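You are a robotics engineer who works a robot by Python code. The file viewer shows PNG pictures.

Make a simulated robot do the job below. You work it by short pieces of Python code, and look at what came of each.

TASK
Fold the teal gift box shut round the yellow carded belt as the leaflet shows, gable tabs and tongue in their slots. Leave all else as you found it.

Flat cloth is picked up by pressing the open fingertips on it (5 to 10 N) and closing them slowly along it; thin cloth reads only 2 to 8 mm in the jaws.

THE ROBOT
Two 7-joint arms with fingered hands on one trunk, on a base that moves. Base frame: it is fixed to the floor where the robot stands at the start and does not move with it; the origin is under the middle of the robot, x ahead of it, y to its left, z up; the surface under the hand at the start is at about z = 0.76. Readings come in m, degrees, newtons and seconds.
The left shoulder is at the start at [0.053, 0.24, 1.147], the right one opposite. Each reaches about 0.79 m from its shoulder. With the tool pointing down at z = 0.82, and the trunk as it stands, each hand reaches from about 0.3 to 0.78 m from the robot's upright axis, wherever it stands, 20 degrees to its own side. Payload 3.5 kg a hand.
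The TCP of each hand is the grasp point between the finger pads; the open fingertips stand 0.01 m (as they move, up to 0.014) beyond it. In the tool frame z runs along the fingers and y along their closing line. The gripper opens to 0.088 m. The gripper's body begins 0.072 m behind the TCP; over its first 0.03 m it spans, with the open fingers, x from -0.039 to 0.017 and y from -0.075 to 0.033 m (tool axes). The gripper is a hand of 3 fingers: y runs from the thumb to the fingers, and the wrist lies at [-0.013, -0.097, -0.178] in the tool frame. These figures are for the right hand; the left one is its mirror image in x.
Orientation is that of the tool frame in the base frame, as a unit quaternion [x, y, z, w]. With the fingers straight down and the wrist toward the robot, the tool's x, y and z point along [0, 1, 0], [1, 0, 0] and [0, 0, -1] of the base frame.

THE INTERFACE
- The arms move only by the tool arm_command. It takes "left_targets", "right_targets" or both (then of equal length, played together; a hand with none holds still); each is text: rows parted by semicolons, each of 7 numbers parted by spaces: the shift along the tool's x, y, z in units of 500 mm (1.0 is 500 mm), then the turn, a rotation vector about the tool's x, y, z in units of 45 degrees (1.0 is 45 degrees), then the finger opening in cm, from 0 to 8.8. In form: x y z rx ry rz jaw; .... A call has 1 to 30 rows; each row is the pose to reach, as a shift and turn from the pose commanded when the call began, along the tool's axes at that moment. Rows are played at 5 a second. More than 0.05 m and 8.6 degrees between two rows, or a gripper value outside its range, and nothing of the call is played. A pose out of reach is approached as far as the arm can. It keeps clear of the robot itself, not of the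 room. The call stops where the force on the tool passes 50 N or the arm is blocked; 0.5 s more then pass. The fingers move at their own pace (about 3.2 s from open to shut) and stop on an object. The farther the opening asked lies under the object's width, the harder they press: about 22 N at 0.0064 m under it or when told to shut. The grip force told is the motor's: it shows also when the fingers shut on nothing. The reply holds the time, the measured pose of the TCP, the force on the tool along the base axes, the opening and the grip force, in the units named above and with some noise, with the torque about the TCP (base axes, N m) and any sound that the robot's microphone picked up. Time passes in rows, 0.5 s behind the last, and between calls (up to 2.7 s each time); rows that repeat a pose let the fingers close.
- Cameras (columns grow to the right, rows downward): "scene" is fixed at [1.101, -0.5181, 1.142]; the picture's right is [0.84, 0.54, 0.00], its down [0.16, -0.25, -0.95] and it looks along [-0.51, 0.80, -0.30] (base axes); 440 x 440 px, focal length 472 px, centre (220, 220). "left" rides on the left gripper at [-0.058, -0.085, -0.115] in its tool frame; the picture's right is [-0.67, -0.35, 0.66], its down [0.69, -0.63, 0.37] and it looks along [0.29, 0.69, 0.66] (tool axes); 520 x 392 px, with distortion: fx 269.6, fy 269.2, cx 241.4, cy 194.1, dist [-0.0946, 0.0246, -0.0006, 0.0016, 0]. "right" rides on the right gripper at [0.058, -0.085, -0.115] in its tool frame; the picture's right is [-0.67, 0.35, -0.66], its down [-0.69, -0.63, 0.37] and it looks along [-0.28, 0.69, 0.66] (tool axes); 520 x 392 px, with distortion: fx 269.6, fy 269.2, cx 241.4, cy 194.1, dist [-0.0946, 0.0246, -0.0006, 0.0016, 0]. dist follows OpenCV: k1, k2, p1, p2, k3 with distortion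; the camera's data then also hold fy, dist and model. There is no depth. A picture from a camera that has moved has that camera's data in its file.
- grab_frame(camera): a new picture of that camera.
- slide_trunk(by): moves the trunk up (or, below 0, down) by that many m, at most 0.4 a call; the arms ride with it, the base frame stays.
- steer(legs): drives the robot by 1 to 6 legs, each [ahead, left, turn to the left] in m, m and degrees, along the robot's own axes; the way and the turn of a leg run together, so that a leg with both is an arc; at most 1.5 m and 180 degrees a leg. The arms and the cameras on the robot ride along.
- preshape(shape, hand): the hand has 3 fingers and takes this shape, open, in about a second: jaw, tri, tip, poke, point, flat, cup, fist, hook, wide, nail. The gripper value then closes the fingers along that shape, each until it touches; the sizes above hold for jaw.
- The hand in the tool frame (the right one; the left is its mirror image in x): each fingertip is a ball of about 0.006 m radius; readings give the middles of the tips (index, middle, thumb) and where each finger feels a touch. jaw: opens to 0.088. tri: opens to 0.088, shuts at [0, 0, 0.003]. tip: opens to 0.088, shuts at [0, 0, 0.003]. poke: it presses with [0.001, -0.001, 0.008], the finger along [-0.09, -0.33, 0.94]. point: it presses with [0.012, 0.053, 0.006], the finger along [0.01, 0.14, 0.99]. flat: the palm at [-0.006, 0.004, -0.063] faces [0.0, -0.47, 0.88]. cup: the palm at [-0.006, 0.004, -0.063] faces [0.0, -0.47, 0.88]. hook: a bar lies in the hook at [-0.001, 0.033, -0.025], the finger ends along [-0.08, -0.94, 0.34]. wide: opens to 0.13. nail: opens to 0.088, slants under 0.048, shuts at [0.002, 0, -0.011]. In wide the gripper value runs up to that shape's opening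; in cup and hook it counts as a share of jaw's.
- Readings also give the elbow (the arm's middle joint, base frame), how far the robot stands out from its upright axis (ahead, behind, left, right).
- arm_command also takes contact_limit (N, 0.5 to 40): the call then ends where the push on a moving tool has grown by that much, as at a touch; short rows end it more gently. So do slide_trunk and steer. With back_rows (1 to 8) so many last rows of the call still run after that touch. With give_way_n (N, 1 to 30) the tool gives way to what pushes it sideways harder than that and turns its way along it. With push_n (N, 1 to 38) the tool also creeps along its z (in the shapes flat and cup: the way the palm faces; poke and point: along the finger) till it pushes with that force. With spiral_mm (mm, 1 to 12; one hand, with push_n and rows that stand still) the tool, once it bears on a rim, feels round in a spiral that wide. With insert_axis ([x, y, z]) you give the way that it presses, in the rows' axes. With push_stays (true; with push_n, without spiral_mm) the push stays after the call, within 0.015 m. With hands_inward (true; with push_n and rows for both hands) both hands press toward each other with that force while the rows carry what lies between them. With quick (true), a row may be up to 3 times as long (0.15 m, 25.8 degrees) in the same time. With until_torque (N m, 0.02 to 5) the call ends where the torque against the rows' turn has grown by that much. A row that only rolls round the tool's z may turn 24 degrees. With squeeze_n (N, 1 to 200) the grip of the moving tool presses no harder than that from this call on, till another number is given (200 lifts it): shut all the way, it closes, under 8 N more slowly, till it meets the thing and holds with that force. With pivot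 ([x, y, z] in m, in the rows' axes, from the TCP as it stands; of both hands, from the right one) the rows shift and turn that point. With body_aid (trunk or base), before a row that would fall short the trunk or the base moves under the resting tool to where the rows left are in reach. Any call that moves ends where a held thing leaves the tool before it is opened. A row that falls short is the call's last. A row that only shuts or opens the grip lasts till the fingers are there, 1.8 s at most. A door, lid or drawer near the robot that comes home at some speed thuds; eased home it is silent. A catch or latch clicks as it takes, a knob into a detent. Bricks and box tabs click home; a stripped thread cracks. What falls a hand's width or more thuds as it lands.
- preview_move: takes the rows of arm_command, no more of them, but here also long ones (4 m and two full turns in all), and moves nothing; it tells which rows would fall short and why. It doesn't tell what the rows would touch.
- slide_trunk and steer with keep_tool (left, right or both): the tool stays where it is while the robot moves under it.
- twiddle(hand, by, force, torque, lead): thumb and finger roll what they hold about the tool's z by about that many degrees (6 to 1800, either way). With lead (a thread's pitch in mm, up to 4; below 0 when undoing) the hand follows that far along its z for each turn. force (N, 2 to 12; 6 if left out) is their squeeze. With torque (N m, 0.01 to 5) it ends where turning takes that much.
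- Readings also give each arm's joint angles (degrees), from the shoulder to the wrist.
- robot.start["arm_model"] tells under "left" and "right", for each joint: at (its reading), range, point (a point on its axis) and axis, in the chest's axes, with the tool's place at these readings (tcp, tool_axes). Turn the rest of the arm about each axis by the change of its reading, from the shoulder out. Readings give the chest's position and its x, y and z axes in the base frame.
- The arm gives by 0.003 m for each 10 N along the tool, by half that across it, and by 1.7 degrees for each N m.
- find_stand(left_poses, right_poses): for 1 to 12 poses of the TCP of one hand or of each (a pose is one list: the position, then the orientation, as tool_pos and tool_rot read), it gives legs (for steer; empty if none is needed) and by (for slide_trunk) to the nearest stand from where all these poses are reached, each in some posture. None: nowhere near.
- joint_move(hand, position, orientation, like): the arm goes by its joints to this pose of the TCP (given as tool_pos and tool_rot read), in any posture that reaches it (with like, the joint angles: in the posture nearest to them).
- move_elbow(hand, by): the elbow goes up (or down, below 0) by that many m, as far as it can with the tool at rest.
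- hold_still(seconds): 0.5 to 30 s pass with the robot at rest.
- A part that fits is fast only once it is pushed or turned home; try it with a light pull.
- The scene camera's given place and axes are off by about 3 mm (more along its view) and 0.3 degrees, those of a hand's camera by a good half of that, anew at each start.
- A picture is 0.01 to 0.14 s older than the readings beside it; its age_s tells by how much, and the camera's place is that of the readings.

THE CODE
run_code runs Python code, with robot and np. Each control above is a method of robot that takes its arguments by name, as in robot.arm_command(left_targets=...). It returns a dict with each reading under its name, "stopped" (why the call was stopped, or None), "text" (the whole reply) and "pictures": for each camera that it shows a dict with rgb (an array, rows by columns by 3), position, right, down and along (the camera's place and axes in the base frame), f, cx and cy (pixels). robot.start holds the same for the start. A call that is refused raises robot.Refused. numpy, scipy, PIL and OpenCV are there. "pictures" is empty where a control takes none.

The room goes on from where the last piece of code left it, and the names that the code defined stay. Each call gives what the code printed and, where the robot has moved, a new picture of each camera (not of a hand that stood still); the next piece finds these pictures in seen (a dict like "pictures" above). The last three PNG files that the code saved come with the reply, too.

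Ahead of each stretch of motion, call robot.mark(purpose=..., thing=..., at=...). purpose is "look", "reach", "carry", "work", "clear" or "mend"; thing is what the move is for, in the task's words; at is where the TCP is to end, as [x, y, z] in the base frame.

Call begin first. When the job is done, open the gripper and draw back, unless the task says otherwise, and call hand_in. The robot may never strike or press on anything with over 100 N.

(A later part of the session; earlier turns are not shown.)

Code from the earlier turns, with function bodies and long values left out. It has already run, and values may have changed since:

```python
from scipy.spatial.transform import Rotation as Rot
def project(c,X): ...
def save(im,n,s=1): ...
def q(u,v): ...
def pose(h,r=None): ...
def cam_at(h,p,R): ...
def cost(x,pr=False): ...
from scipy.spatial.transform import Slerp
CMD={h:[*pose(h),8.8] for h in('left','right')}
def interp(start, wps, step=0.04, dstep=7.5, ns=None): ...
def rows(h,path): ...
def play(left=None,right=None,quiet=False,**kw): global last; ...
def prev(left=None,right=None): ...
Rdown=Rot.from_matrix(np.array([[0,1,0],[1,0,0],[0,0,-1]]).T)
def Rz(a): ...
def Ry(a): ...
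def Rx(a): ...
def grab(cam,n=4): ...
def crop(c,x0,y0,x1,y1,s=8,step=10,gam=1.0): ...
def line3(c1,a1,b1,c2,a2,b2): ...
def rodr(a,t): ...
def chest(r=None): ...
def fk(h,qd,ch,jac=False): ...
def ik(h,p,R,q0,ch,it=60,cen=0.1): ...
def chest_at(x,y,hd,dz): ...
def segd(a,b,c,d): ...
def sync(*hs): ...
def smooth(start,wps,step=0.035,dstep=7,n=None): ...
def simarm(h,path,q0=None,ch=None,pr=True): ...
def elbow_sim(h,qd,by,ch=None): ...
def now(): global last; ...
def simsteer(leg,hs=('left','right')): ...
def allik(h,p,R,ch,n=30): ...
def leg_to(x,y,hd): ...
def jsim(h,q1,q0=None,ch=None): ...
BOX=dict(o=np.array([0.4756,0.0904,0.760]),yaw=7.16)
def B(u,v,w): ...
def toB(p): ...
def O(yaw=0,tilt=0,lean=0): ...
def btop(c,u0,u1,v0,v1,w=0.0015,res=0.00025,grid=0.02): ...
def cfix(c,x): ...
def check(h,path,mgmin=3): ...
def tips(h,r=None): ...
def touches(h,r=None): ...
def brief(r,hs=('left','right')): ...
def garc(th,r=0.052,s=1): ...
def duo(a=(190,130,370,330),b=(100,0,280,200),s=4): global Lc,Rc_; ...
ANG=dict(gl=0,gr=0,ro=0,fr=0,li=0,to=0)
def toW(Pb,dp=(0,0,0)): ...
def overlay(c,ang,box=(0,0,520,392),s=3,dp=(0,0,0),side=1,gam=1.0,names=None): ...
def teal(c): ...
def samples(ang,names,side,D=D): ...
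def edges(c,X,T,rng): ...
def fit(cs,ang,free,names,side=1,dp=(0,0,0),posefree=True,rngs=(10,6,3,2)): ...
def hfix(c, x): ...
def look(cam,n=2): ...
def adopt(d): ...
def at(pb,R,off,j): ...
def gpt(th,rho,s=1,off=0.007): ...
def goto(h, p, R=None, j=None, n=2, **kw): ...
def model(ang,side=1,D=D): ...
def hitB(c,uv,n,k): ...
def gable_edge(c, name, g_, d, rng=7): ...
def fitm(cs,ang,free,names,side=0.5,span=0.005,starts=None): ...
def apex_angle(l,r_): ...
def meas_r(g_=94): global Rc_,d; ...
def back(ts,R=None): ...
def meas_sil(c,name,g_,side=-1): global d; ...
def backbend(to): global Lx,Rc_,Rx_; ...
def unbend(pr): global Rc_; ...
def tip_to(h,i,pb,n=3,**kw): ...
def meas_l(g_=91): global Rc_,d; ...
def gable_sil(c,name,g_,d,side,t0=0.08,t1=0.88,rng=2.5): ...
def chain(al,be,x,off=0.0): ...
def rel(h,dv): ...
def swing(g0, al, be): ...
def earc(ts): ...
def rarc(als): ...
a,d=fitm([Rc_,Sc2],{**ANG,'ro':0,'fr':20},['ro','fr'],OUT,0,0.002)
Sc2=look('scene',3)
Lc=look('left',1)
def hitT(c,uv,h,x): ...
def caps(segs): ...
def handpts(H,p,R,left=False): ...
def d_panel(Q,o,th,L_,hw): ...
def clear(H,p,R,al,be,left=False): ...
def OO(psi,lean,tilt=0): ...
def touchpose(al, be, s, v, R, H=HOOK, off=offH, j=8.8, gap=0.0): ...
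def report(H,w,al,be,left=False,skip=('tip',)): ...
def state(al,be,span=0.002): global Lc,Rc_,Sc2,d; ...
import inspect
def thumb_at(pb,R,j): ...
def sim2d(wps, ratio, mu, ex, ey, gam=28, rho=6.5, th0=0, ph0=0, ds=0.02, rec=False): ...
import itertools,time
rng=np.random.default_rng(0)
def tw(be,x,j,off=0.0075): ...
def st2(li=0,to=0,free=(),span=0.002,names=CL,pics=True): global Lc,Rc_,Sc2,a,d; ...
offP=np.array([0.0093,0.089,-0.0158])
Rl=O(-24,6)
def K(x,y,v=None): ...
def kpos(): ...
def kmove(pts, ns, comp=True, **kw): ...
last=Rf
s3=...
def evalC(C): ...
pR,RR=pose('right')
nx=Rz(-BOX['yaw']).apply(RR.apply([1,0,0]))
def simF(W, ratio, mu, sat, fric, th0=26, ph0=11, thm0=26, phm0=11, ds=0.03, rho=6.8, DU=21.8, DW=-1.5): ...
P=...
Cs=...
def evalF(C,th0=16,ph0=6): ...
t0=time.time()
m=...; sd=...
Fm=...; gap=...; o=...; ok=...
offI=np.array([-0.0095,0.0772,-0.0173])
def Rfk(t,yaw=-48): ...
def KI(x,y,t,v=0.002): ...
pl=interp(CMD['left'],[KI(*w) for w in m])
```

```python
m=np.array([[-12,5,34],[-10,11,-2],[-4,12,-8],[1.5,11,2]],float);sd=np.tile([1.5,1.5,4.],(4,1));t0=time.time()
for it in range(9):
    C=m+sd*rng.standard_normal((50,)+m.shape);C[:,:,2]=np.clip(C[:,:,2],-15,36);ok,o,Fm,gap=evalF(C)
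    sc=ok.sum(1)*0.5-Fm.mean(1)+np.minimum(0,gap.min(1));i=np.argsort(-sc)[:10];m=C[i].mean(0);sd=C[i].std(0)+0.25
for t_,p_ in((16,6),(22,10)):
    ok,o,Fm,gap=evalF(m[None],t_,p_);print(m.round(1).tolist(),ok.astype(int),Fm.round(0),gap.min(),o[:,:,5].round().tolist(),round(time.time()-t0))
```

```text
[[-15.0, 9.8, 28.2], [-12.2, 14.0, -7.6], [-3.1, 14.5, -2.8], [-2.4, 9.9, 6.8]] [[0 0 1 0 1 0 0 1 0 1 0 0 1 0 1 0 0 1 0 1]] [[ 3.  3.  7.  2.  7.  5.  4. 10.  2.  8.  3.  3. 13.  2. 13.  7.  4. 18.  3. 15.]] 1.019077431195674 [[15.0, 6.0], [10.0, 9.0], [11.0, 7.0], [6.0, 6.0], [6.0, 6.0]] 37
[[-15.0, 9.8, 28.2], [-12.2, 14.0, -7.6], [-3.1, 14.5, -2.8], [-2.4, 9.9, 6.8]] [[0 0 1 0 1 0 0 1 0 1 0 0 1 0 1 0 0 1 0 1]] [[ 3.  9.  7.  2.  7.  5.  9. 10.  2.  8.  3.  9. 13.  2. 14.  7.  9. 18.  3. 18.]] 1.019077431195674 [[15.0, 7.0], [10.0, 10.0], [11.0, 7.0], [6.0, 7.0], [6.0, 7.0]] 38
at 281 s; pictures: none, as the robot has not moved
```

```python
sF=inspect.getsource(simF).replace('out.append(np.degrees([th,ph]))','out.append(np.r_[np.degrees([th,ph]),Fm[None]]);Fm=Fm*0');exec(sF)
Cs=np.array([[[-12,5,34],[-10,10,0],[-4,12,-6],[1.5,11,3]],[[-12,5,30],[-9,10,0],[-3,11,-5],[2,10,5]],[[-13,5,30],[-9,9,0],[-3.5,9,0],[1,10,8]],[[-11,4,36],[-8,12,0],[-2,13,-8],[3,11,3]]],float)
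ok,o,Fm,gap=evalF(Cs)
for i in range(len(Cs)):
    oo=o[:,:,i*len(P):(i+1)*len(P)];print(ok[i].astype(int),gap[i].min().round(1),'med',np.median(oo,2).round().tolist(),'Fmax',oo[:,2].max(1).round())
```

```text
[1 1 1 1 1 1 1 1 1 1 1 1 1 1 0 1 1 0 1 0] 0.5 med [[16.0, 6.0, 0.0], [13.0, 43.0, 10.0], [14.0, 80.0, 11.0], [8.0, 136.0, 15.0], [2.0, 165.0, 8.0]] Fmax [13. 19. 21. 30. 22.]
[1 1 1 1 1 1 1 1 1 1 1 1 0 1 0 1 1 0 1 0] 0.1 med [[16.0, 6.0, 2.0], [14.0, 47.0, 11.0], [15.0, 89.0, 14.0], [8.0, 144.0, 16.0], [2.0, 162.0, 6.0]] Fmax [13. 20. 24. 26. 21.]
[1 1 1 1 1 1 1 1 1 1 1 1 1 1 0 1 1 1 1 1] 1.0 med [[15.0, 6.0, 0.0], [11.0, 53.0, 12.0], [10.0, 89.0, 15.0], [6.0, 145.0, 15.0], [1.0, 167.0, 11.0]] Fmax [11. 19. 23. 25. 22.]
[1 1 1 1 0 1 1 0 1 0 1 1 0 1 0 0 1 0 1 0] -0.6 med [[16.0, 6.0, 0.0], [20.0, 39.0, 8.0], [21.0, 65.0, 15.0], [12.0, 133.0, 18.0], [5.0, 154.0, 6.0]] Fmax [11. 16. 24. 25. 21.]
at 281 s; pictures: none, as the robot has not moved
```

```python
def kp(i):
    t=tips('left')[i];return np.array([(t[0]+0.0745)*1000,(t[2]-0.0012)*1000,t[1]*1000]).round(1)
sl=Slerp([0,1],Rot.concatenate([Rl,Rfk(28)]))
pts=[(-13,8.5,0.03),(-18,11,0.15),(-20,17,0.32),(-18,23,0.5),(-12,26,0.7),(-5,25.5,0.88),(0,23.5,1)]
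pl=[at((-0.0745+x/1000,0.003+0.003*s_,0.0012+y/1000),sl(s_),offP,8.8) for x,y,s_ in pts]
if check('left',pl):
    robot.mark(purpose='reach',thing='lip and tongue of the teal gift box',at=pl[-1][0].tolist())
    r=play(left=pl);brief(r,['right']);print(kp(0),kp(1))
a=st2(15,6,['li','to'])
```

```text
sim left: err 0.0000 margin 27 leaf 0.284 q [ 39.  32. -78. 111.  -1. -50.  52.] elbow [0.043 0.445 0.926] min wrist z 0.87
t 282.6 stopped: None
  left B [-124.6   65.7  -20.9] err [ 1.2 -0.2 -0.4] rot 0.6 F [0.  0.1 0.6] w 0.0001 g 0.1 q [ 40.  32. -78. 111.   0. -51.  52.]
     tips [[-92.5, 0.9, 14.5], [-73.8, 5.3, 23.5], [-136.9, 8.8, 16.3]] touch [None, None, None]
  * right_still pressing with 4
t 282.6 stopped: None
  right B [ -3.4 -20.2  48.9] err [-1.1  0.8 -1.2] rot 0.0 F [ 0.3 -0.   3.6] w 0.0375 g 1.8 q [ 15.  28. -22. 120.  37. -89.  88.]
     tips [[22.6, -14.1, 46.8], [23.9, -27.7, 43.2], [-26.5, -18.5, 46.7]] touch [[17.6, -13.5, 44.1], [20.4, -27.1, 40.0], [-21.4, -18.2, 44.0]]
  * right_still pressing with 4
[-18.   13.3   0.9] [ 0.7 22.3  5.3]
fit dp(mm,deg) [-0.17  0.27  0.15] {'li': 10.3, 'to': 51.9} n [87, 79, 33] med 0.61
at 283 s; pictures: scene, left, a.png, b.png, c.png
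```

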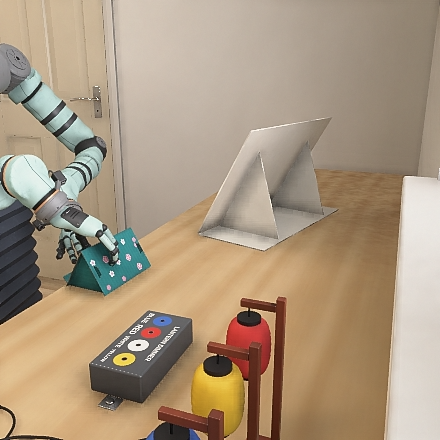

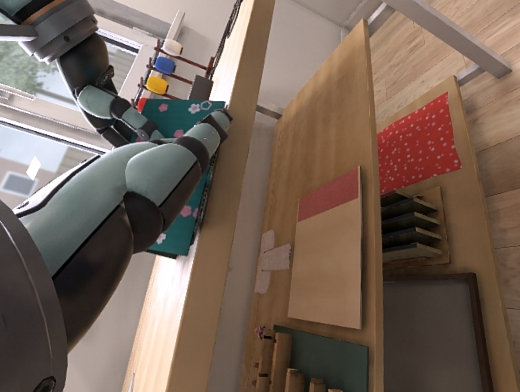

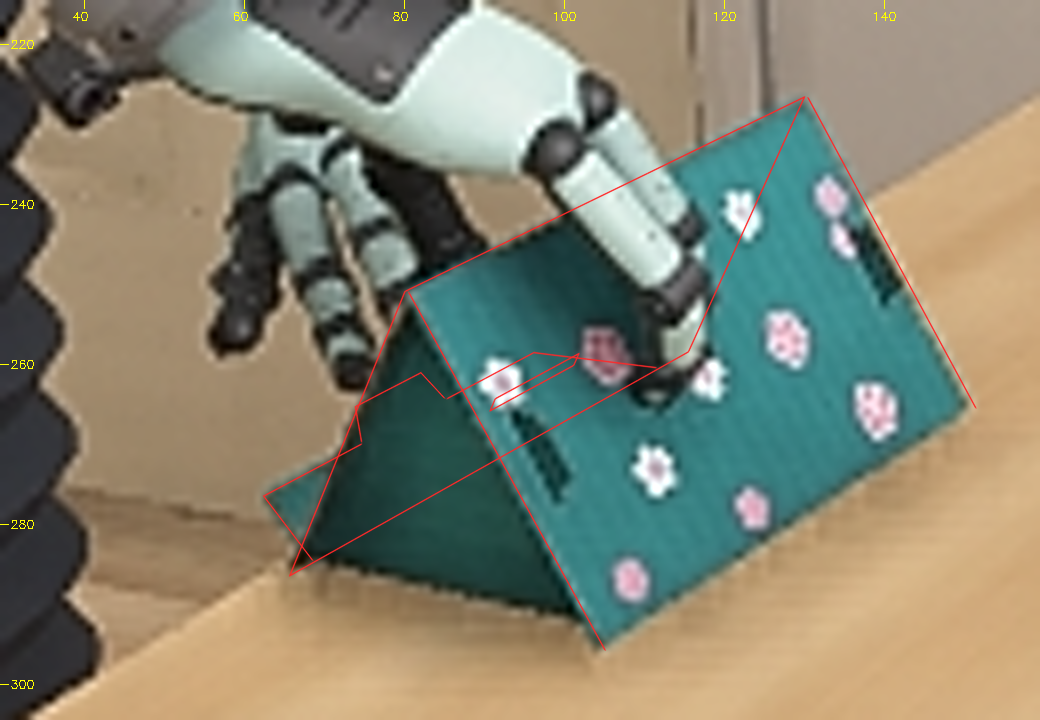

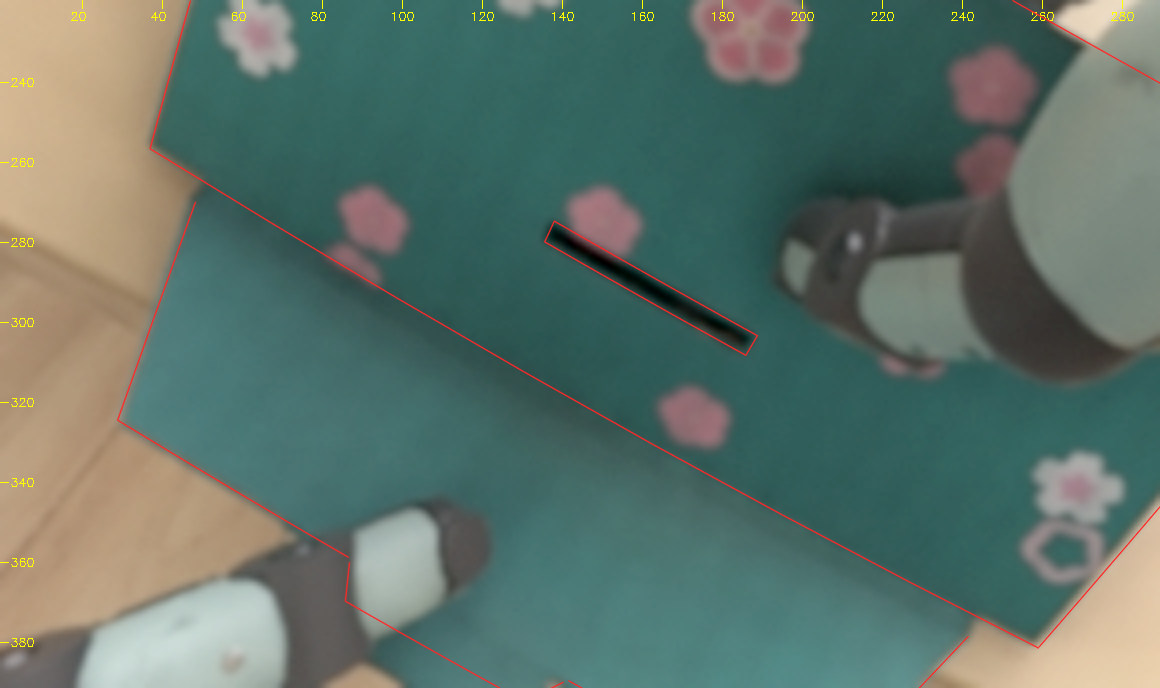

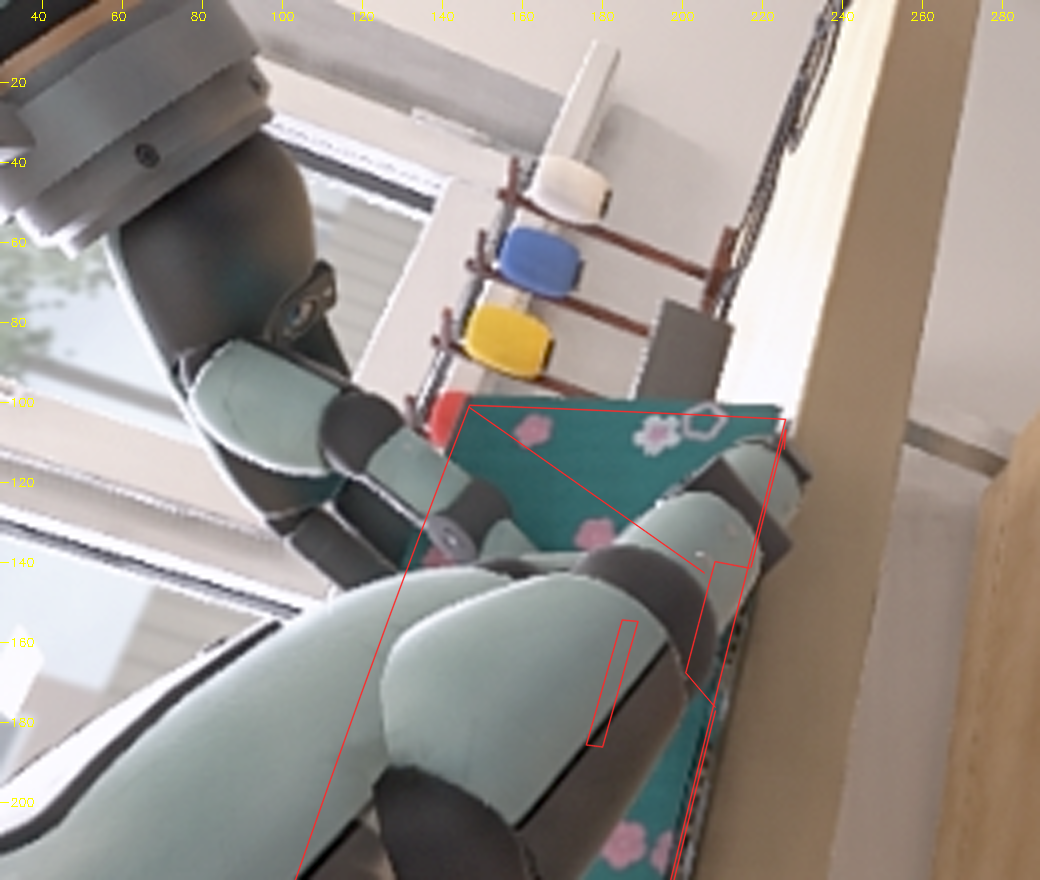

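```python
W=np.array([[-18,1,29],[-12,0.5,29],[-10,8.8,0],[-4,8.8,-1],[0.5,9.8,8],[5.5,8.5,22]],float)
W=np.repeat(W[:,None],len(P),1);W[:,:,:2]+=P[:,4:6]
pm,o,Fm,gap=simF(W,*P[:,:4].T,th0=10,ph0=3,thm0=20,phm0=6,ds=0.015);print((pm>145).astype(int),np.median(o,2).round().tolist())
def fmove(pts,ns,comp=True,**kw):
    if comp: CMD['left'][0]=pose('left')[0]+pose('left')[1].apply(offI)-CMD['left'][1].apply(offI)
    s0=(CMD['left'][0]+CMD['left'][1].apply(offI),CMD['left'][1],8.8)
    ws=[KI(*p) for p in pts];pl=interp(s0,[(w[0]+w[1].apply(offI),w[1],8.8) for w in ws],ns=ns)
    r=play(left=[(p-R.apply(offI),R,j) for p,R,j in pl],**kw);brief(r,['right']);print('K',kp(0),kp(1),'tip',r['left_fingertips'][:2]);return r
if (pm>145).mean()>0.7:
    robot.mark(purpose='reach',thing='tongue of the teal gift box',at=KI(-17,0.5,29)[0].tolist())
    r=fmove([(-19,4,29),(-17,0.5,29)],[2,1])
    if not r['stopped']:
        robot.mark(purpose='work',thing='tongue of the teal gift box',at=KI(-10,8.8,0)[0].tolist())
        r=fmove([(-12,0.5,29),(-10,8.8,0)],[2,8],contact_limit=10)
    a=st2(5,60,['li','to'])
```

```text
[1 1 1 1 1 1 1 1 1 1 1 1 1 1 1 1 1 1 1 0] [[9.0, 5.0, 8.0], [10.0, 51.0, 11.0], [8.0, 93.0, 12.0], [6.0, 140.0, 13.0], [-0.0, 166.0, 10.0]]
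t 283.5 stopped: None
  left B [-122.6   66.5  -35.3] err [-0.4  0.8 -0.2] rot 0.7 F [ 0.   0.2 -0.3] w 0.0001 g 0.0 q [ 38.  32. -78. 108.  -4. -48.  52.]
     tips [[-90.9, 2.1, 0.7], [-72.6, 6.1, 9.9], [-135.6, 9.7, 1.8]] touch [None, None, None]
  * right_still pressing with 4
t 283.5 stopped: None
  right B [ -3.4 -20.1  48.8] err [-1.1  0.9 -1.3] rot 0.1 F [0.9 0.1 3.6] w 0.0375 g 1.5 q [ 15.  27. -22. 120.  37. -89.  88.]
     tips [[22.6, -14.0, 46.6], [23.9, -27.6, 43.0], [-26.5, -18.4, 46.7]] touch [[17.6, -14.2, 44.9], [21.4, -27.1, 39.9], [-22.1, -18.1, 43.7]]
  * right_still pressing with 4
K [-16.4  -0.5   2.1] [1.9 8.7 6.1] tip [[-0.0092, 0.078, -0.0168], [0.0088, 0.0886, -0.0162]]
t 286.0 stopped: None
  left B [-130.7   68.3   -4.1] err [-1.6  2.6  3.2] rot 0.6 F [ 0.3 -0.   0. ] w 0.0806 g 0.0 q [ 60.  34. -82. 109.  50. -56.  50.]
     tips [[-84.8, 1.9, 15.2], [-64.8, 8.2, 11.2], [-123.9, 11.3, 34.5]] touch [None, None, None]
  * right_still pressing with 4
t 286.0 stopped: None
  right B [ -3.3 -19.9  48.5] err [-1.   1.1 -1.6] rot 0.0 F [ 0.2 -0.2  2.7] w 0.0383 g 5.0 q [ 15.  27. -22. 120.  37. -89.  88.]
     tips [[21.5, -14.1, 49.0], [26.0, -27.2, 42.8], [-25.0, -18.5, 46.6]] touch [[18.2, -14.0, 45.8], [23.0, -26.5, 37.9], [-21.0, -17.8, 44.8]]
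  * right_still pressing with 4
K [-10.3  14.    1.9] [ 9.7 10.   8.2] tip [[-0.0103, 0.0799, -0.0201], [0.0088, 0.0886, -0.0162]]
fit dp(mm,deg) [-0.15  0.23  0.93] {'li': 7.0, 'to': 64.3} n [83, 74, 44] med 0.49
at 286 s; pictures: scene, left, a.png, b.png, c.png
```

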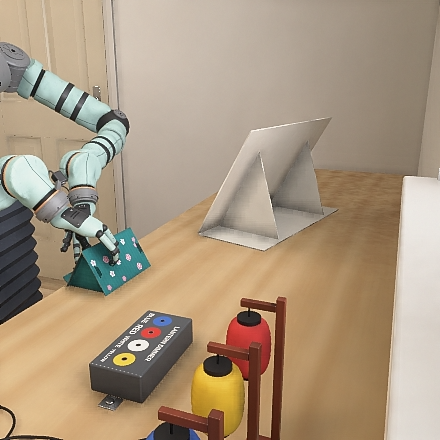

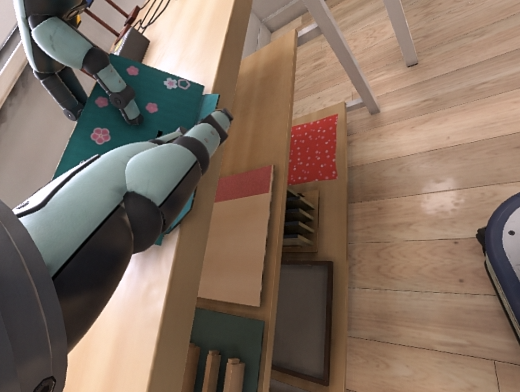

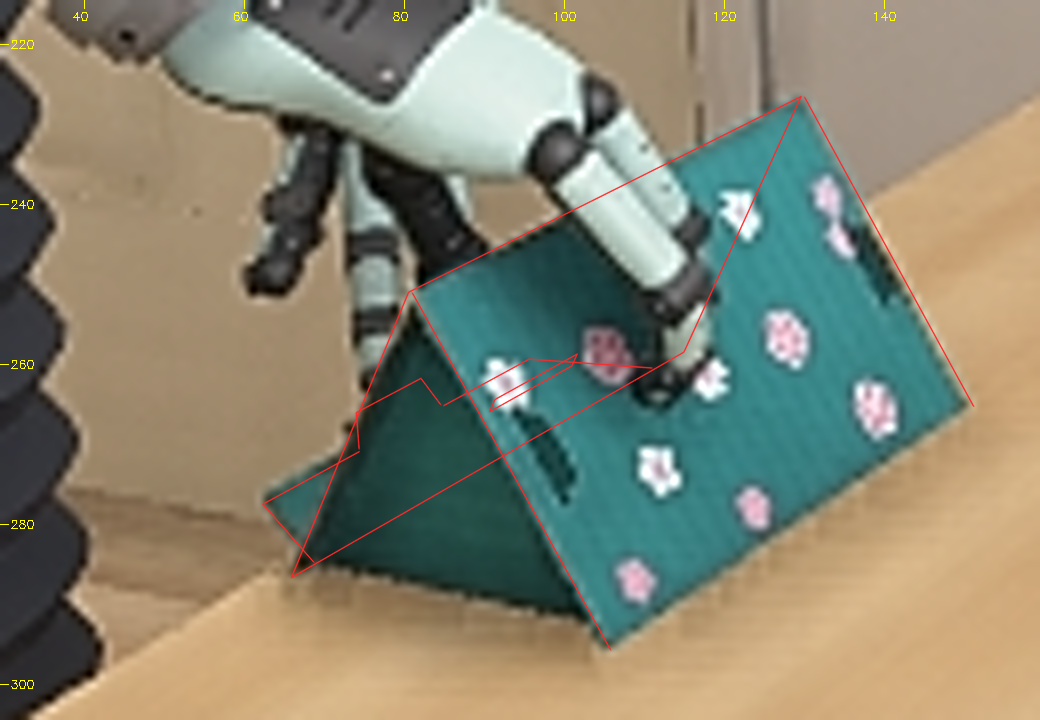

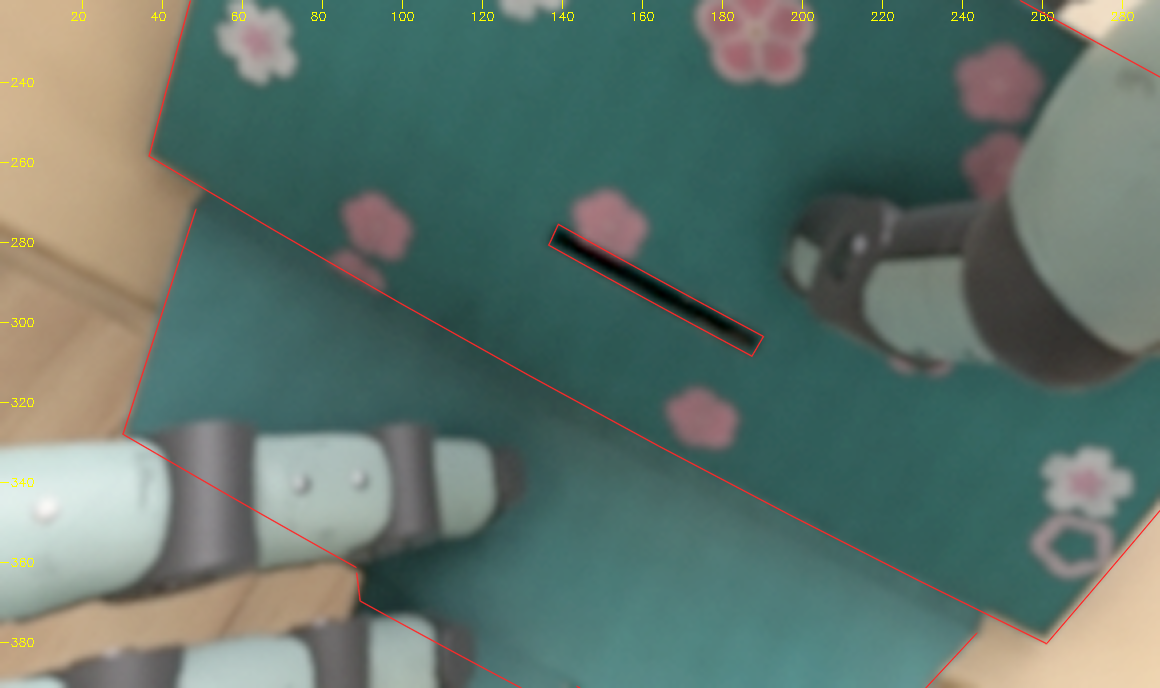

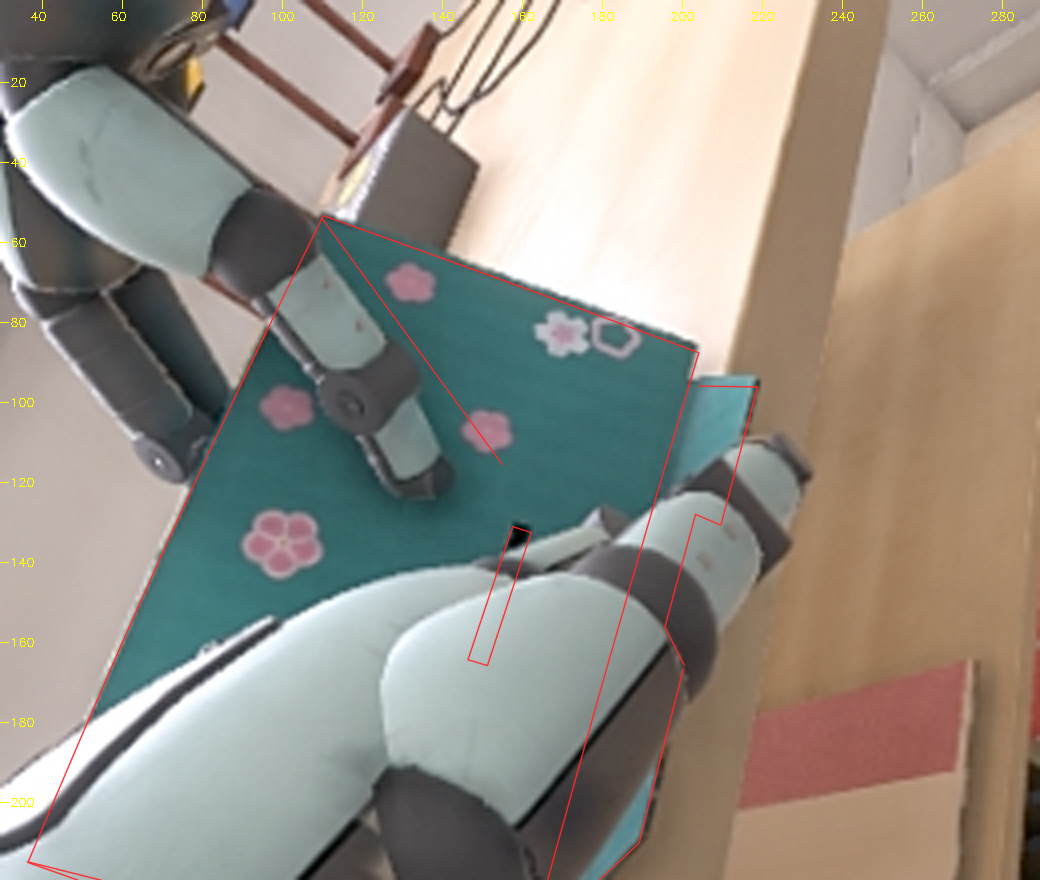

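```python
R4=look('right',6);S4=look('scene',6)
save(crop(R4,60,330,190,392,9,10,0.55),'a.png');save(crop(S4,55,245,100,292,22,5,0.7),'b.png')
for t in(0,15,30,45,60):
    T_=model({**ANG,'li':7,'to':t},0.5)['tongue'];print(t,project(R4,toW(T_,d)).round(1).tolist(),project(S4,toW(T_,d))[2].round(1),(T_[1]*1000).round(1))
print(project(S4,B(*tips('left')[0])))
```

```text
0 [[89.4, 361.7], [83.7, 382.1], [127.7, 405.7], [142.9, 390.6]] [ 72.3 269. ] [-82.8  12.2   5.4]
15 [[89.3, 361.8], [83.9, 380.7], [128.4, 404.6], [142.8, 390.7]] [ 72.4 268. ] [-82.3  12.2   7.6]
30 [[89.2, 362.0], [85.0, 378.2], [129.8, 402.3], [142.8, 390.9]] [ 72.7 267.2] [-81.3  12.2   9.5]
45 [[89.1, 362.1], [86.8, 374.7], [131.7, 398.9], [142.7, 391.0]] [ 73.2 266.5] [-79.8  12.2  11.2]
60 [[89.0, 362.1], [89.2, 370.4], [134.0, 394.6], [142.7, 391.0]] [ 73.9 266.1] [-77.9  12.2  12.4]
[ 76.244  261.5994]
at 286 s; pictures: a.png, b.png
```

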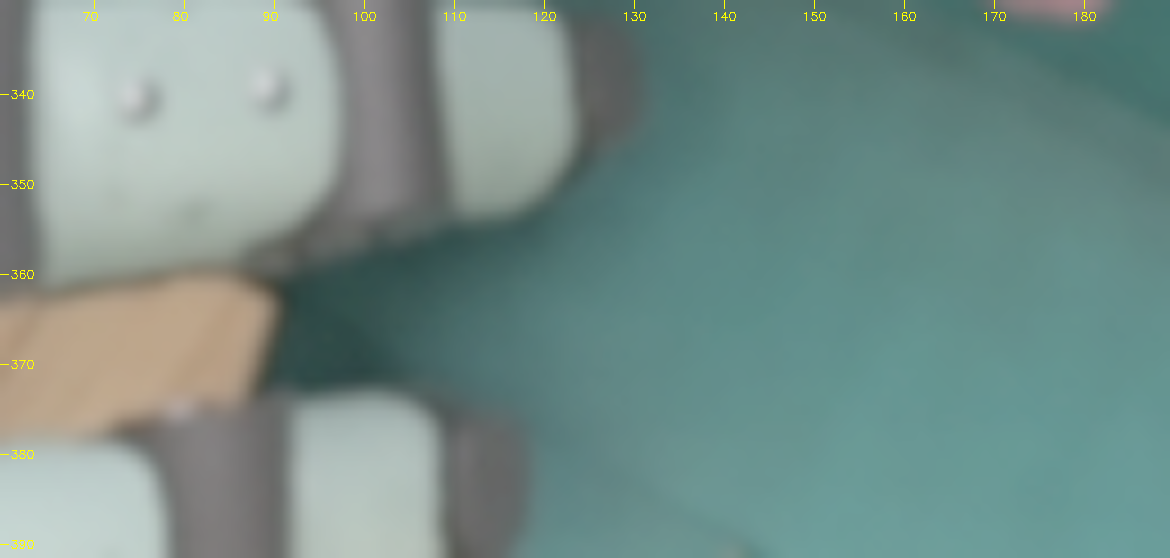

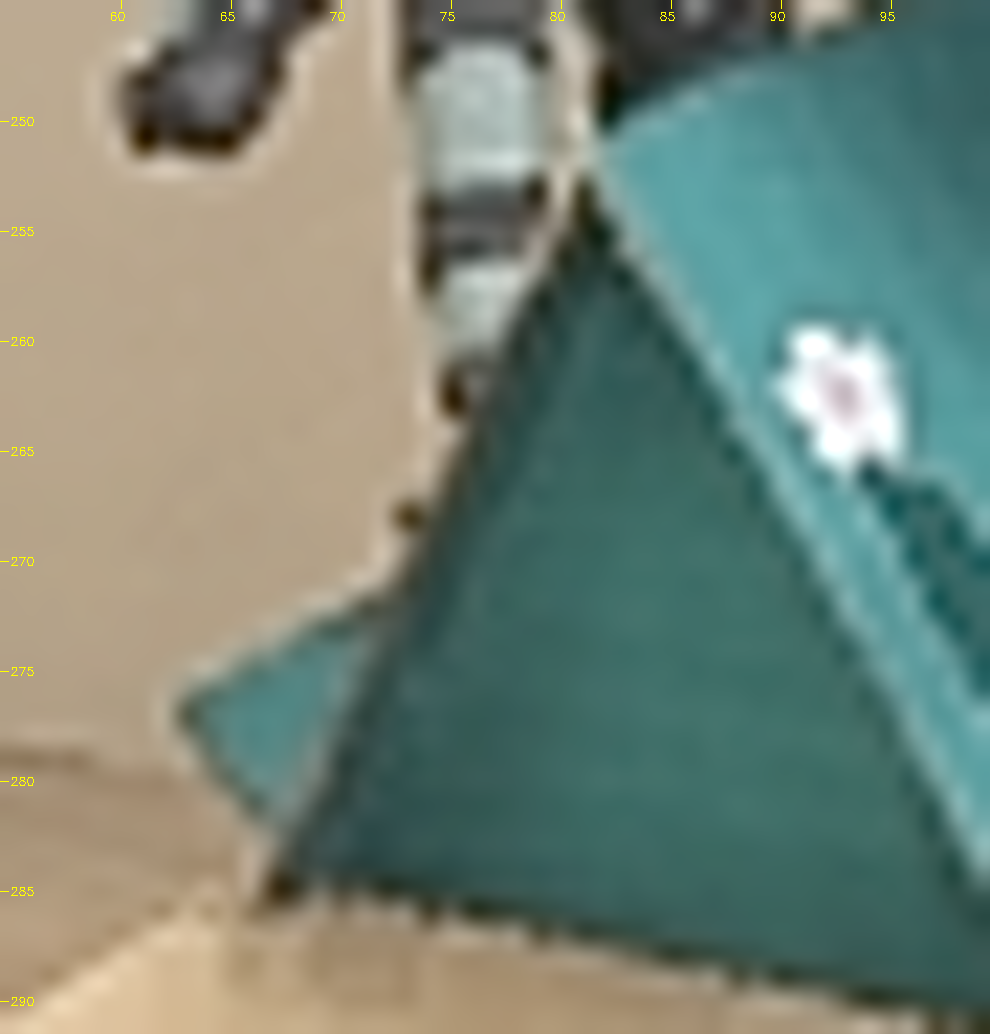

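```python
W=np.array([[-17,4.5,15],[-11,4.5,13],[-7,6.5,5],[-3.5,8.5,0],[0.5,9.5,6],[5.5,8.5,20]],float)
W=np.repeat(W[:,None],len(P),1);W[:,:,:2]+=P[:,4:6]
pm,o,Fm,gap=simF(W,*P[:,:4].T,th0=7,ph0=22,thm0=16,phm0=44,ds=0.015);print((pm>145).astype(int),np.median(o,2).round().tolist())
robot.mark(purpose='mend',thing='tongue of the teal gift box',at=KI(-17,4.5,15)[0].tolist())
r=fmove([(-17,11,6),(-17.5,5.5,15)],[2,2])
```

```text
[1 1 1 1 1 1 1 1 1 1 1 1 1 1 0 1 1 1 1 1] [[3.0, 40.0, 10.0], [2.0, 80.0, 9.0], [6.0, 107.0, 9.0], [4.0, 142.0, 11.0], [-1.0, 164.0, 10.0]]
t 287.3 stopped: None
  left B [-131.2   64.2  -21.2] err [-0.6 -1.5  0.4] rot 0.5 F [-0.2  0.5  0.3] w 0.0002 g 0.1 q [ 48.  33. -80. 111.  22. -56.  52.]
     tips [[-90.7, -3.2, 10.4], [-71.2, 4.1, 11.1], [-134.9, 7.4, 17.9]] touch [None, None, None]
  * right_still pressing with 4
t 287.3 stopped: None
  right B [ -3.8 -20.1  48.7] err [-1.5  0.9 -1.4] rot 0.0 F [ 0.7 -0.7  3.9] w 0.0385 g 5.2 q [ 15.  27. -22. 120.  37. -89.  88.]
     tips [[20.9, -14.3, 49.2], [25.5, -27.4, 43.0], [-25.8, -19.1, 47.0]] touch [[17.3, -14.0, 46.0], [22.2, -27.2, 38.4], [-22.4, -18.3, 44.3]]
  * right_still pressing with 4
K [-16.2   9.2  -3.2] [3.3 9.9 4.1] tip [[-0.0098, 0.0816, -0.0206], [0.0093, 0.0889, -0.0163]]
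at 287 s; pictures: scene, left
```

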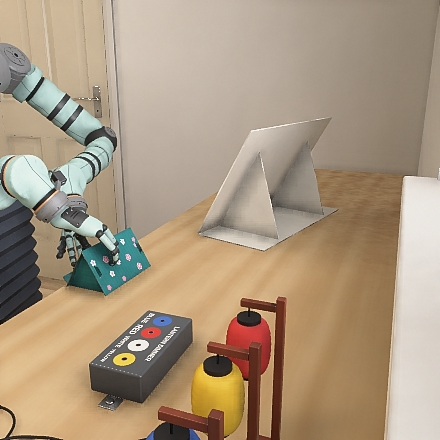

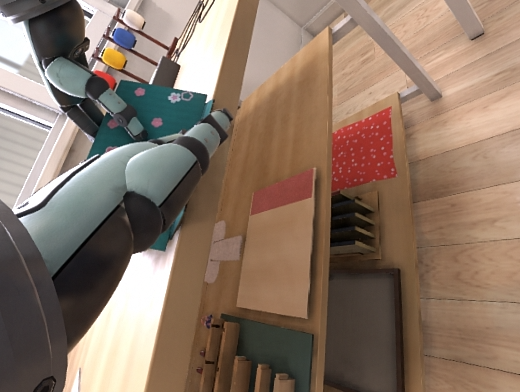

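```python
offI=np.array(last['left_fingertips'][0])
robot.mark(purpose='work',thing='tongue of the teal gift box',at=KI(-11,4.5,23)[0].tolist())
r=fmove([(-16,4,25,0.0),(-11,4.3,24,0.0)],[3,3],contact_limit=9)
a=st2(4,45,['li','to'])
```

```text
t 288.9 stopped: None
  left B [-119.9   67.5  -31.1] err [0.4 0.3 1.5] rot 0.2 F [-1.5  0.7  0.6] w 0.0808 g 0.0 q [ 42.  32. -79. 108.   5. -50.  52.]
     tips [[-85.0, 0.1, 8.2], [-65.8, 7.6, 10.5], [-129.7, 10.8, 7.1]] touch [[-86.1, 0.5, 3.3], None, None]
  * right_still pressing with 4
t 288.9 stopped: None
  right B [ -3.7 -20.2  48.5] err [-1.3  0.8 -1.6] rot 0.1 F [ 1.  -0.4  3.4] w 0.0385 g 5.3 q [ 15.  28. -22. 120.  37. -89.  88.]
     tips [[21.1, -14.4, 49.0], [25.7, -27.5, 42.8], [-25.7, -19.3, 46.8]] touch [[17.7, -14.6, 45.2], [22.0, -27.8, 38.0], [-21.4, -18.6, 44.4]]
  * right_still pressing with 4
K [-10.5   7.    0.1] [8.7 9.3 7.6] tip [[-0.0095, 0.0821, -0.0219], [0.0093, 0.0889, -0.0163]]
fit dp(mm,deg) [-0.98 -0.03  0.36] {'li': 7.8, 'to': 13.7} n [72, 76, 33] med 0.34
at 289 s; pictures: scene, left, a.png, b.png, c.png
```

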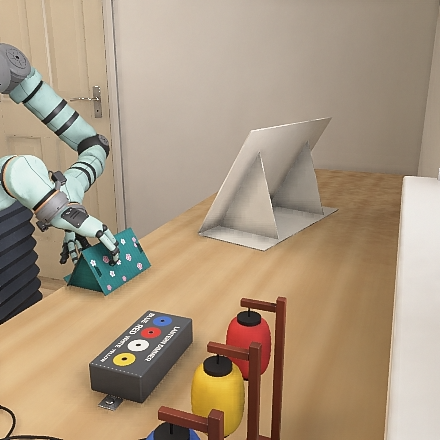

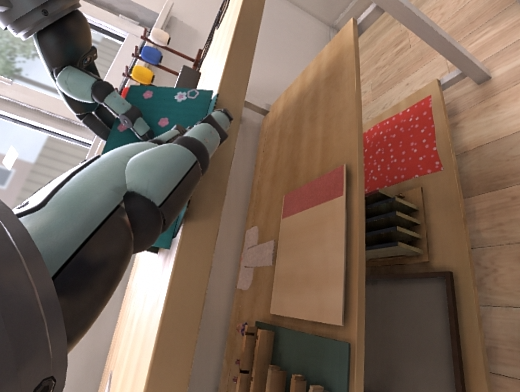

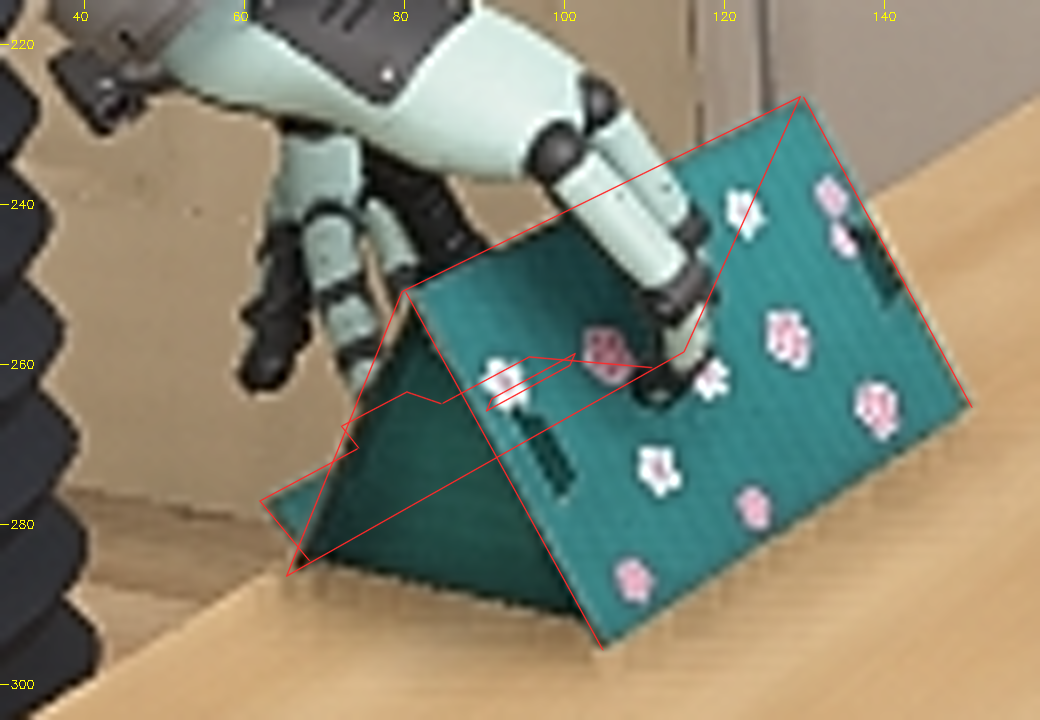

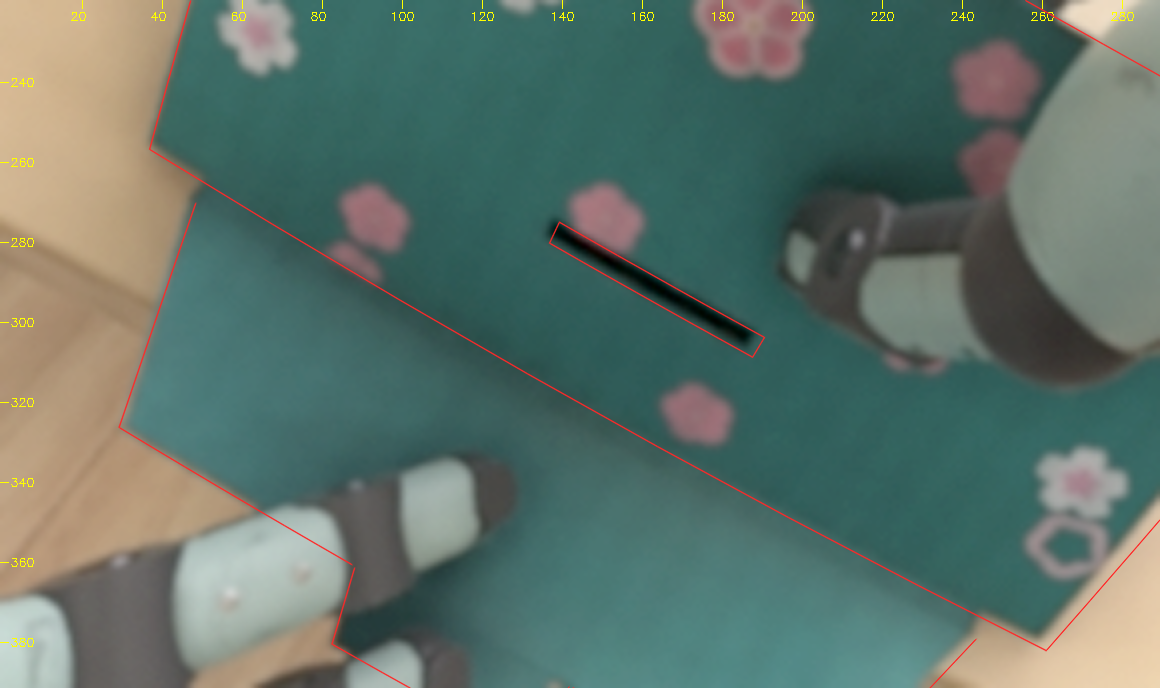

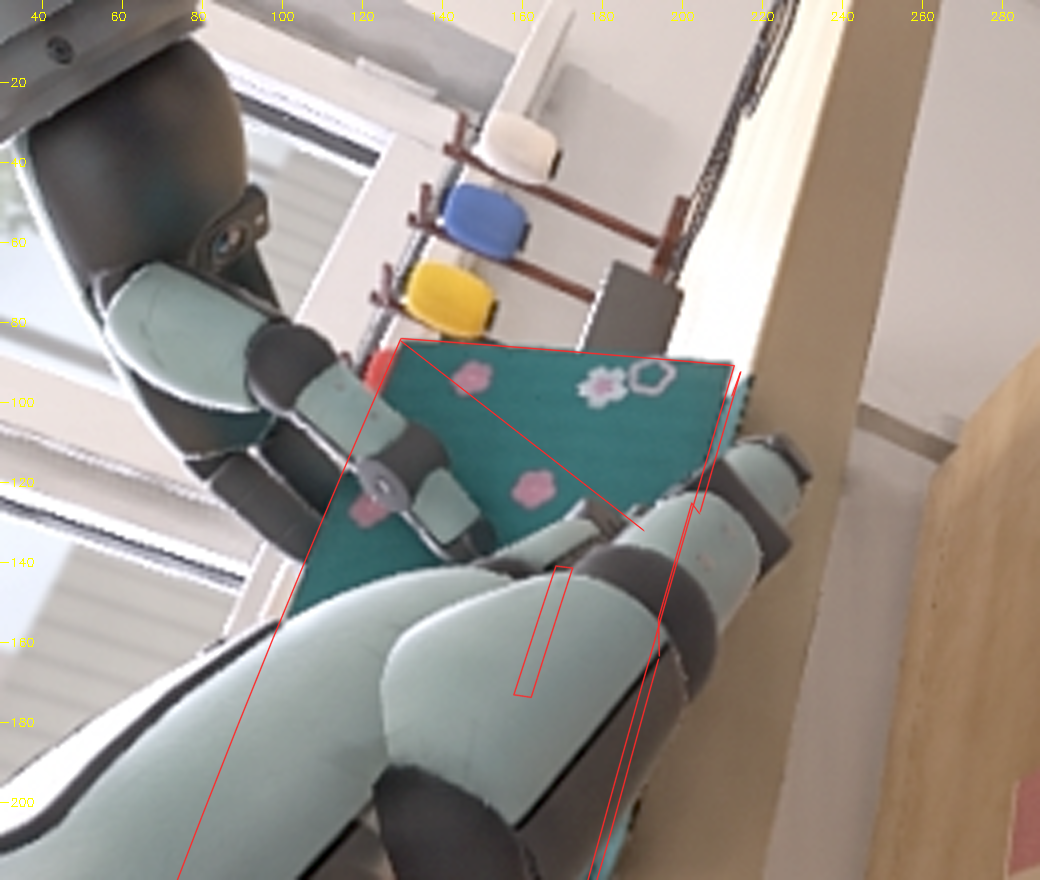

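```python
from scipy.optimize import brentq
AX=np.array([0,0.66,0.75]);AX/=np.linalg.norm(AX)
def Rfr(t,ro,yaw=-48): return Rfk(t,yaw)*Rot.from_rotvec(AX*np.radians(ro))
def dvec(R): ft=np.array(last['left_fingertips']);return Rz(-BOX['yaw']).apply(R.apply(ft[1]-ft[0]))*1000
for t in(22,14,6):
    print(t,[(ro,dvec(Rfr(t,ro)).round(1).tolist()) for ro in(-20,0,20,40,60)])
def FK(x,y,dw,t,v=0.002):
    ro=brentq(lambda r_:dvec(Rfr(t,r_))[2]-dw,-35,70);return at((-0.0745+x/1000,v,0.0012+y/1000),Rfr(t,ro),np.array(last['left_fingertips'][0]),8.8),ro
plan=[(-19,-3,11,22),(-9,-2.5,9.5,20),(-8.5,2,4.5,13),(-6,7,-0.5,6),(-1,9,-1,5),(5.5,8.5,6,10)]
ws=[]
for p_,ps in zip(plan,(5,45,72,100,135,172)):
    k,ro=FK(*p_);ws.append(k);f=lambda o:(toB(k[0]+k[1].apply(o))*1000)
    T_=model({**ANG,'li':0,'to':ps},1)['tongue']*1000;E=np.linspace(T_[1],T_[2],13);ft=np.array(last['left_fingertips'])
    Sh=np.array([f(ft[1]-AX*s_) for s_ in np.linspace(0,0.035,15)])
    print(p_,'roll',round(ro),'mid',f(ft[1]).round(),'tongue-mid',(np.linalg.norm(Sh[:,None]-E[None],axis=2).min()-7).round(1),'thumb',f(ft[2]).round(),'wrist',f([0.013,-0.097,-0.178]).round(),'cam',f([-0.058,-0.085,-0.115]).round())
pl=interp(CMD['left'],ws);check('left',pl[:5]);check('left',pl);prev(left=pl);print(toB([-0.0218,0.0302,0.76]))
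```

```text
22 [(-20, [17.4, 10.7, -3.7]), (0, [19.3, 7.5, 1.7]), (20, [19.5, 2.9, 6.4]), (40, [18.2, -2.6, 9.7]), (60, [15.4, -8.3, 11.3])]
14 [(-20, [16.7, 10.7, -6.0]), (0, [19.3, 7.5, -1.0]), (20, [20.2, 2.9, 3.6]), (40, [19.4, -2.6, 7.1]), (60, [16.8, -8.3, 9.0])]
6 [(-20, [15.7, 10.7, -8.3]), (0, [19.0, 7.5, -3.6]), (20, [20.5, 2.9, 0.7]), (40, [20.1, -2.6, 4.3]), (60, [17.9, -8.3, 6.6])]
(-19, -3, 11, 22) roll 54 mid [-77.  -5.   9.] tongue-mid 2.3 thumb [-126.   35.   -5.] wrist [-230.  143.  134.] cam [-219.  149.   39.]
(-9, -2.5, 9.5, 20) roll 44 mid [-65.  -2.   8.] tongue-mid 3.4 thumb [-119.   31.   -5.] wrist [-217.  147.  133.] cam [-218.  141.   38.]
(-8.5, 2, 4.5, 13) roll 26 mid [-63.   3.   8.] tongue-mid 2.4 thumb [-123.   24.    5.] wrist [-206.  150.  144.] cam [-229.  124.   55.]
(-6, 7, -0.5, 6) roll 14 mid [-60.   6.   8.] tongue-mid 2.2 thumb [-122.   19.   17.] wrist [-192.  151.  158.] cam [-229.  111.   80.]
(-1, 9, -1, 5) roll 13 mid [-55.   7.   9.] tongue-mid 4.9 thumb [-117.   18.   20.] wrist [-184.  151.  161.] cam [-223.  110.   84.]
(5.5, 8.5, 6, 10) roll 42 mid [-49.  -1.  16.] tongue-mid 14.4 thumb [-105.   30.   13.] wrist [-178.  147.  165.] cam [-196.  140.   71.]
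  sim left: err 0.0000 margin 35 leaf 0.256 q [ 54.  33. -89. 109.   4. -55.  35.] elbow [0.105 0.454 0.975] min wrist z 0.872
  sim left: err 0.0000 margin 34 leaf 0.235 q [ 69.  33. -93. 105.  27. -48.  25.] elbow [0.155 0.454 1.035] min wrist z 0.872
every row is in reach
left fingertips at the last pose, as now bent (base frame): [[0.398, 0.086, 0.77], [0.417, 0.084, 0.775], [0.357, 0.108, 0.772]]
[-0.4902  0.0012  0.    ]
at 289 s; pictures: scene
```

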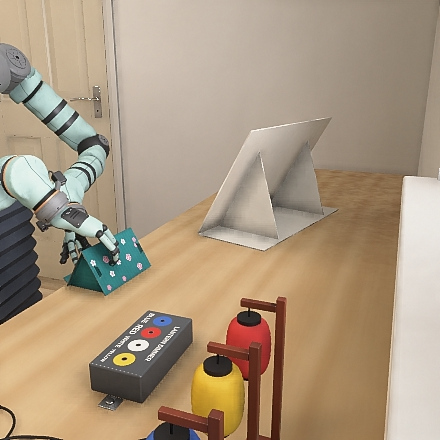

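```python
def fk(pts,ns,i=0,**kw):
    # pts: (x,y,tilt,roll[,v]) of fingertip i, from its measured place
    off=np.array(last['left_fingertips'][i]);p,R=pose('left');CMD['left'][0]=p+R.apply(off)-CMD['left'][1].apply(off)
    s0=(p+R.apply(off),CMD['left'][1],8.8)
    pl=interp(s0,[(B(-0.0745+q[0]/1000,(q[4] if len(q)>4 else 2)/1000,0.0012+q[1]/1000),Rfr(q[2],q[3]),8.8) for q in pts],ns=ns)
    r=play(left=[(p-R.apply(off),R,j) for p,R,j in pl],**kw);brief(r,['right']);print('K',kp(0),kp(1),'tip',r['left_fingertips'][:2]);return r
def fat(q,i=0): return (B(-0.0745+q[0]/1000,0.002,0.0012+q[1]/1000)-Rfr(q[2],q[3]).apply(last['left_fingertips'][i])).tolist()
robot.mark(purpose='mend',thing='tongue of the teal gift box',at=fat((-19,-2,28,46)))
r=fk([(-16,11,25,12),(-20,8,26,30),(-19,-2,28,46)],[2,3,3])
a=st2(4,10,['li','to'])
```

```text
t 290.9 stopped: None
  left B [-85.8  88.    0.8] err [1.6 0.7 0.7] rot 0.4 F [0.2 1.  0.4] w 0.0808 g 0.0 q [ 55.  33. -92. 109.  -5. -57.  30.]
     tips [[-90.8, 5.2, -1.7], [-75.9, -1.6, 11.8], [-126.3, 32.7, -8.1]] touch [None, None, None]
  * right_still pressing with 4
t 290.9 stopped: None
  right B [ -3.7 -20.3  48.4] err [-1.3  0.7 -1.7] rot 0.1 F [ 0.1 -0.5  3.1] w 0.0385 g 5.0 q [ 15.  28. -22. 120.  37. -89.  88.]
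     tips [[21.1, -14.5, 48.9], [23.9, -27.6, 41.3], [-25.7, -19.4, 46.7]] touch [[18.7, -15.3, 45.5], [22.4, -27.8, 37.5], [-21.8, -19.1, 44.7]]
  * right_still pressing with 4
K [-16.3  -2.9   5.2] [-1.4 10.6 -1.6] tip [[-0.0097, 0.0801, -0.0195], [0.0093, 0.0889, -0.0163]]
fit dp(mm,deg) [-1.17 -0.11  0.09] {'li': 9.5, 'to': 62.1} n [73, 74, 24] med 0.3
at 291 s; pictures: scene, left, a.png, b.png, c.png
```

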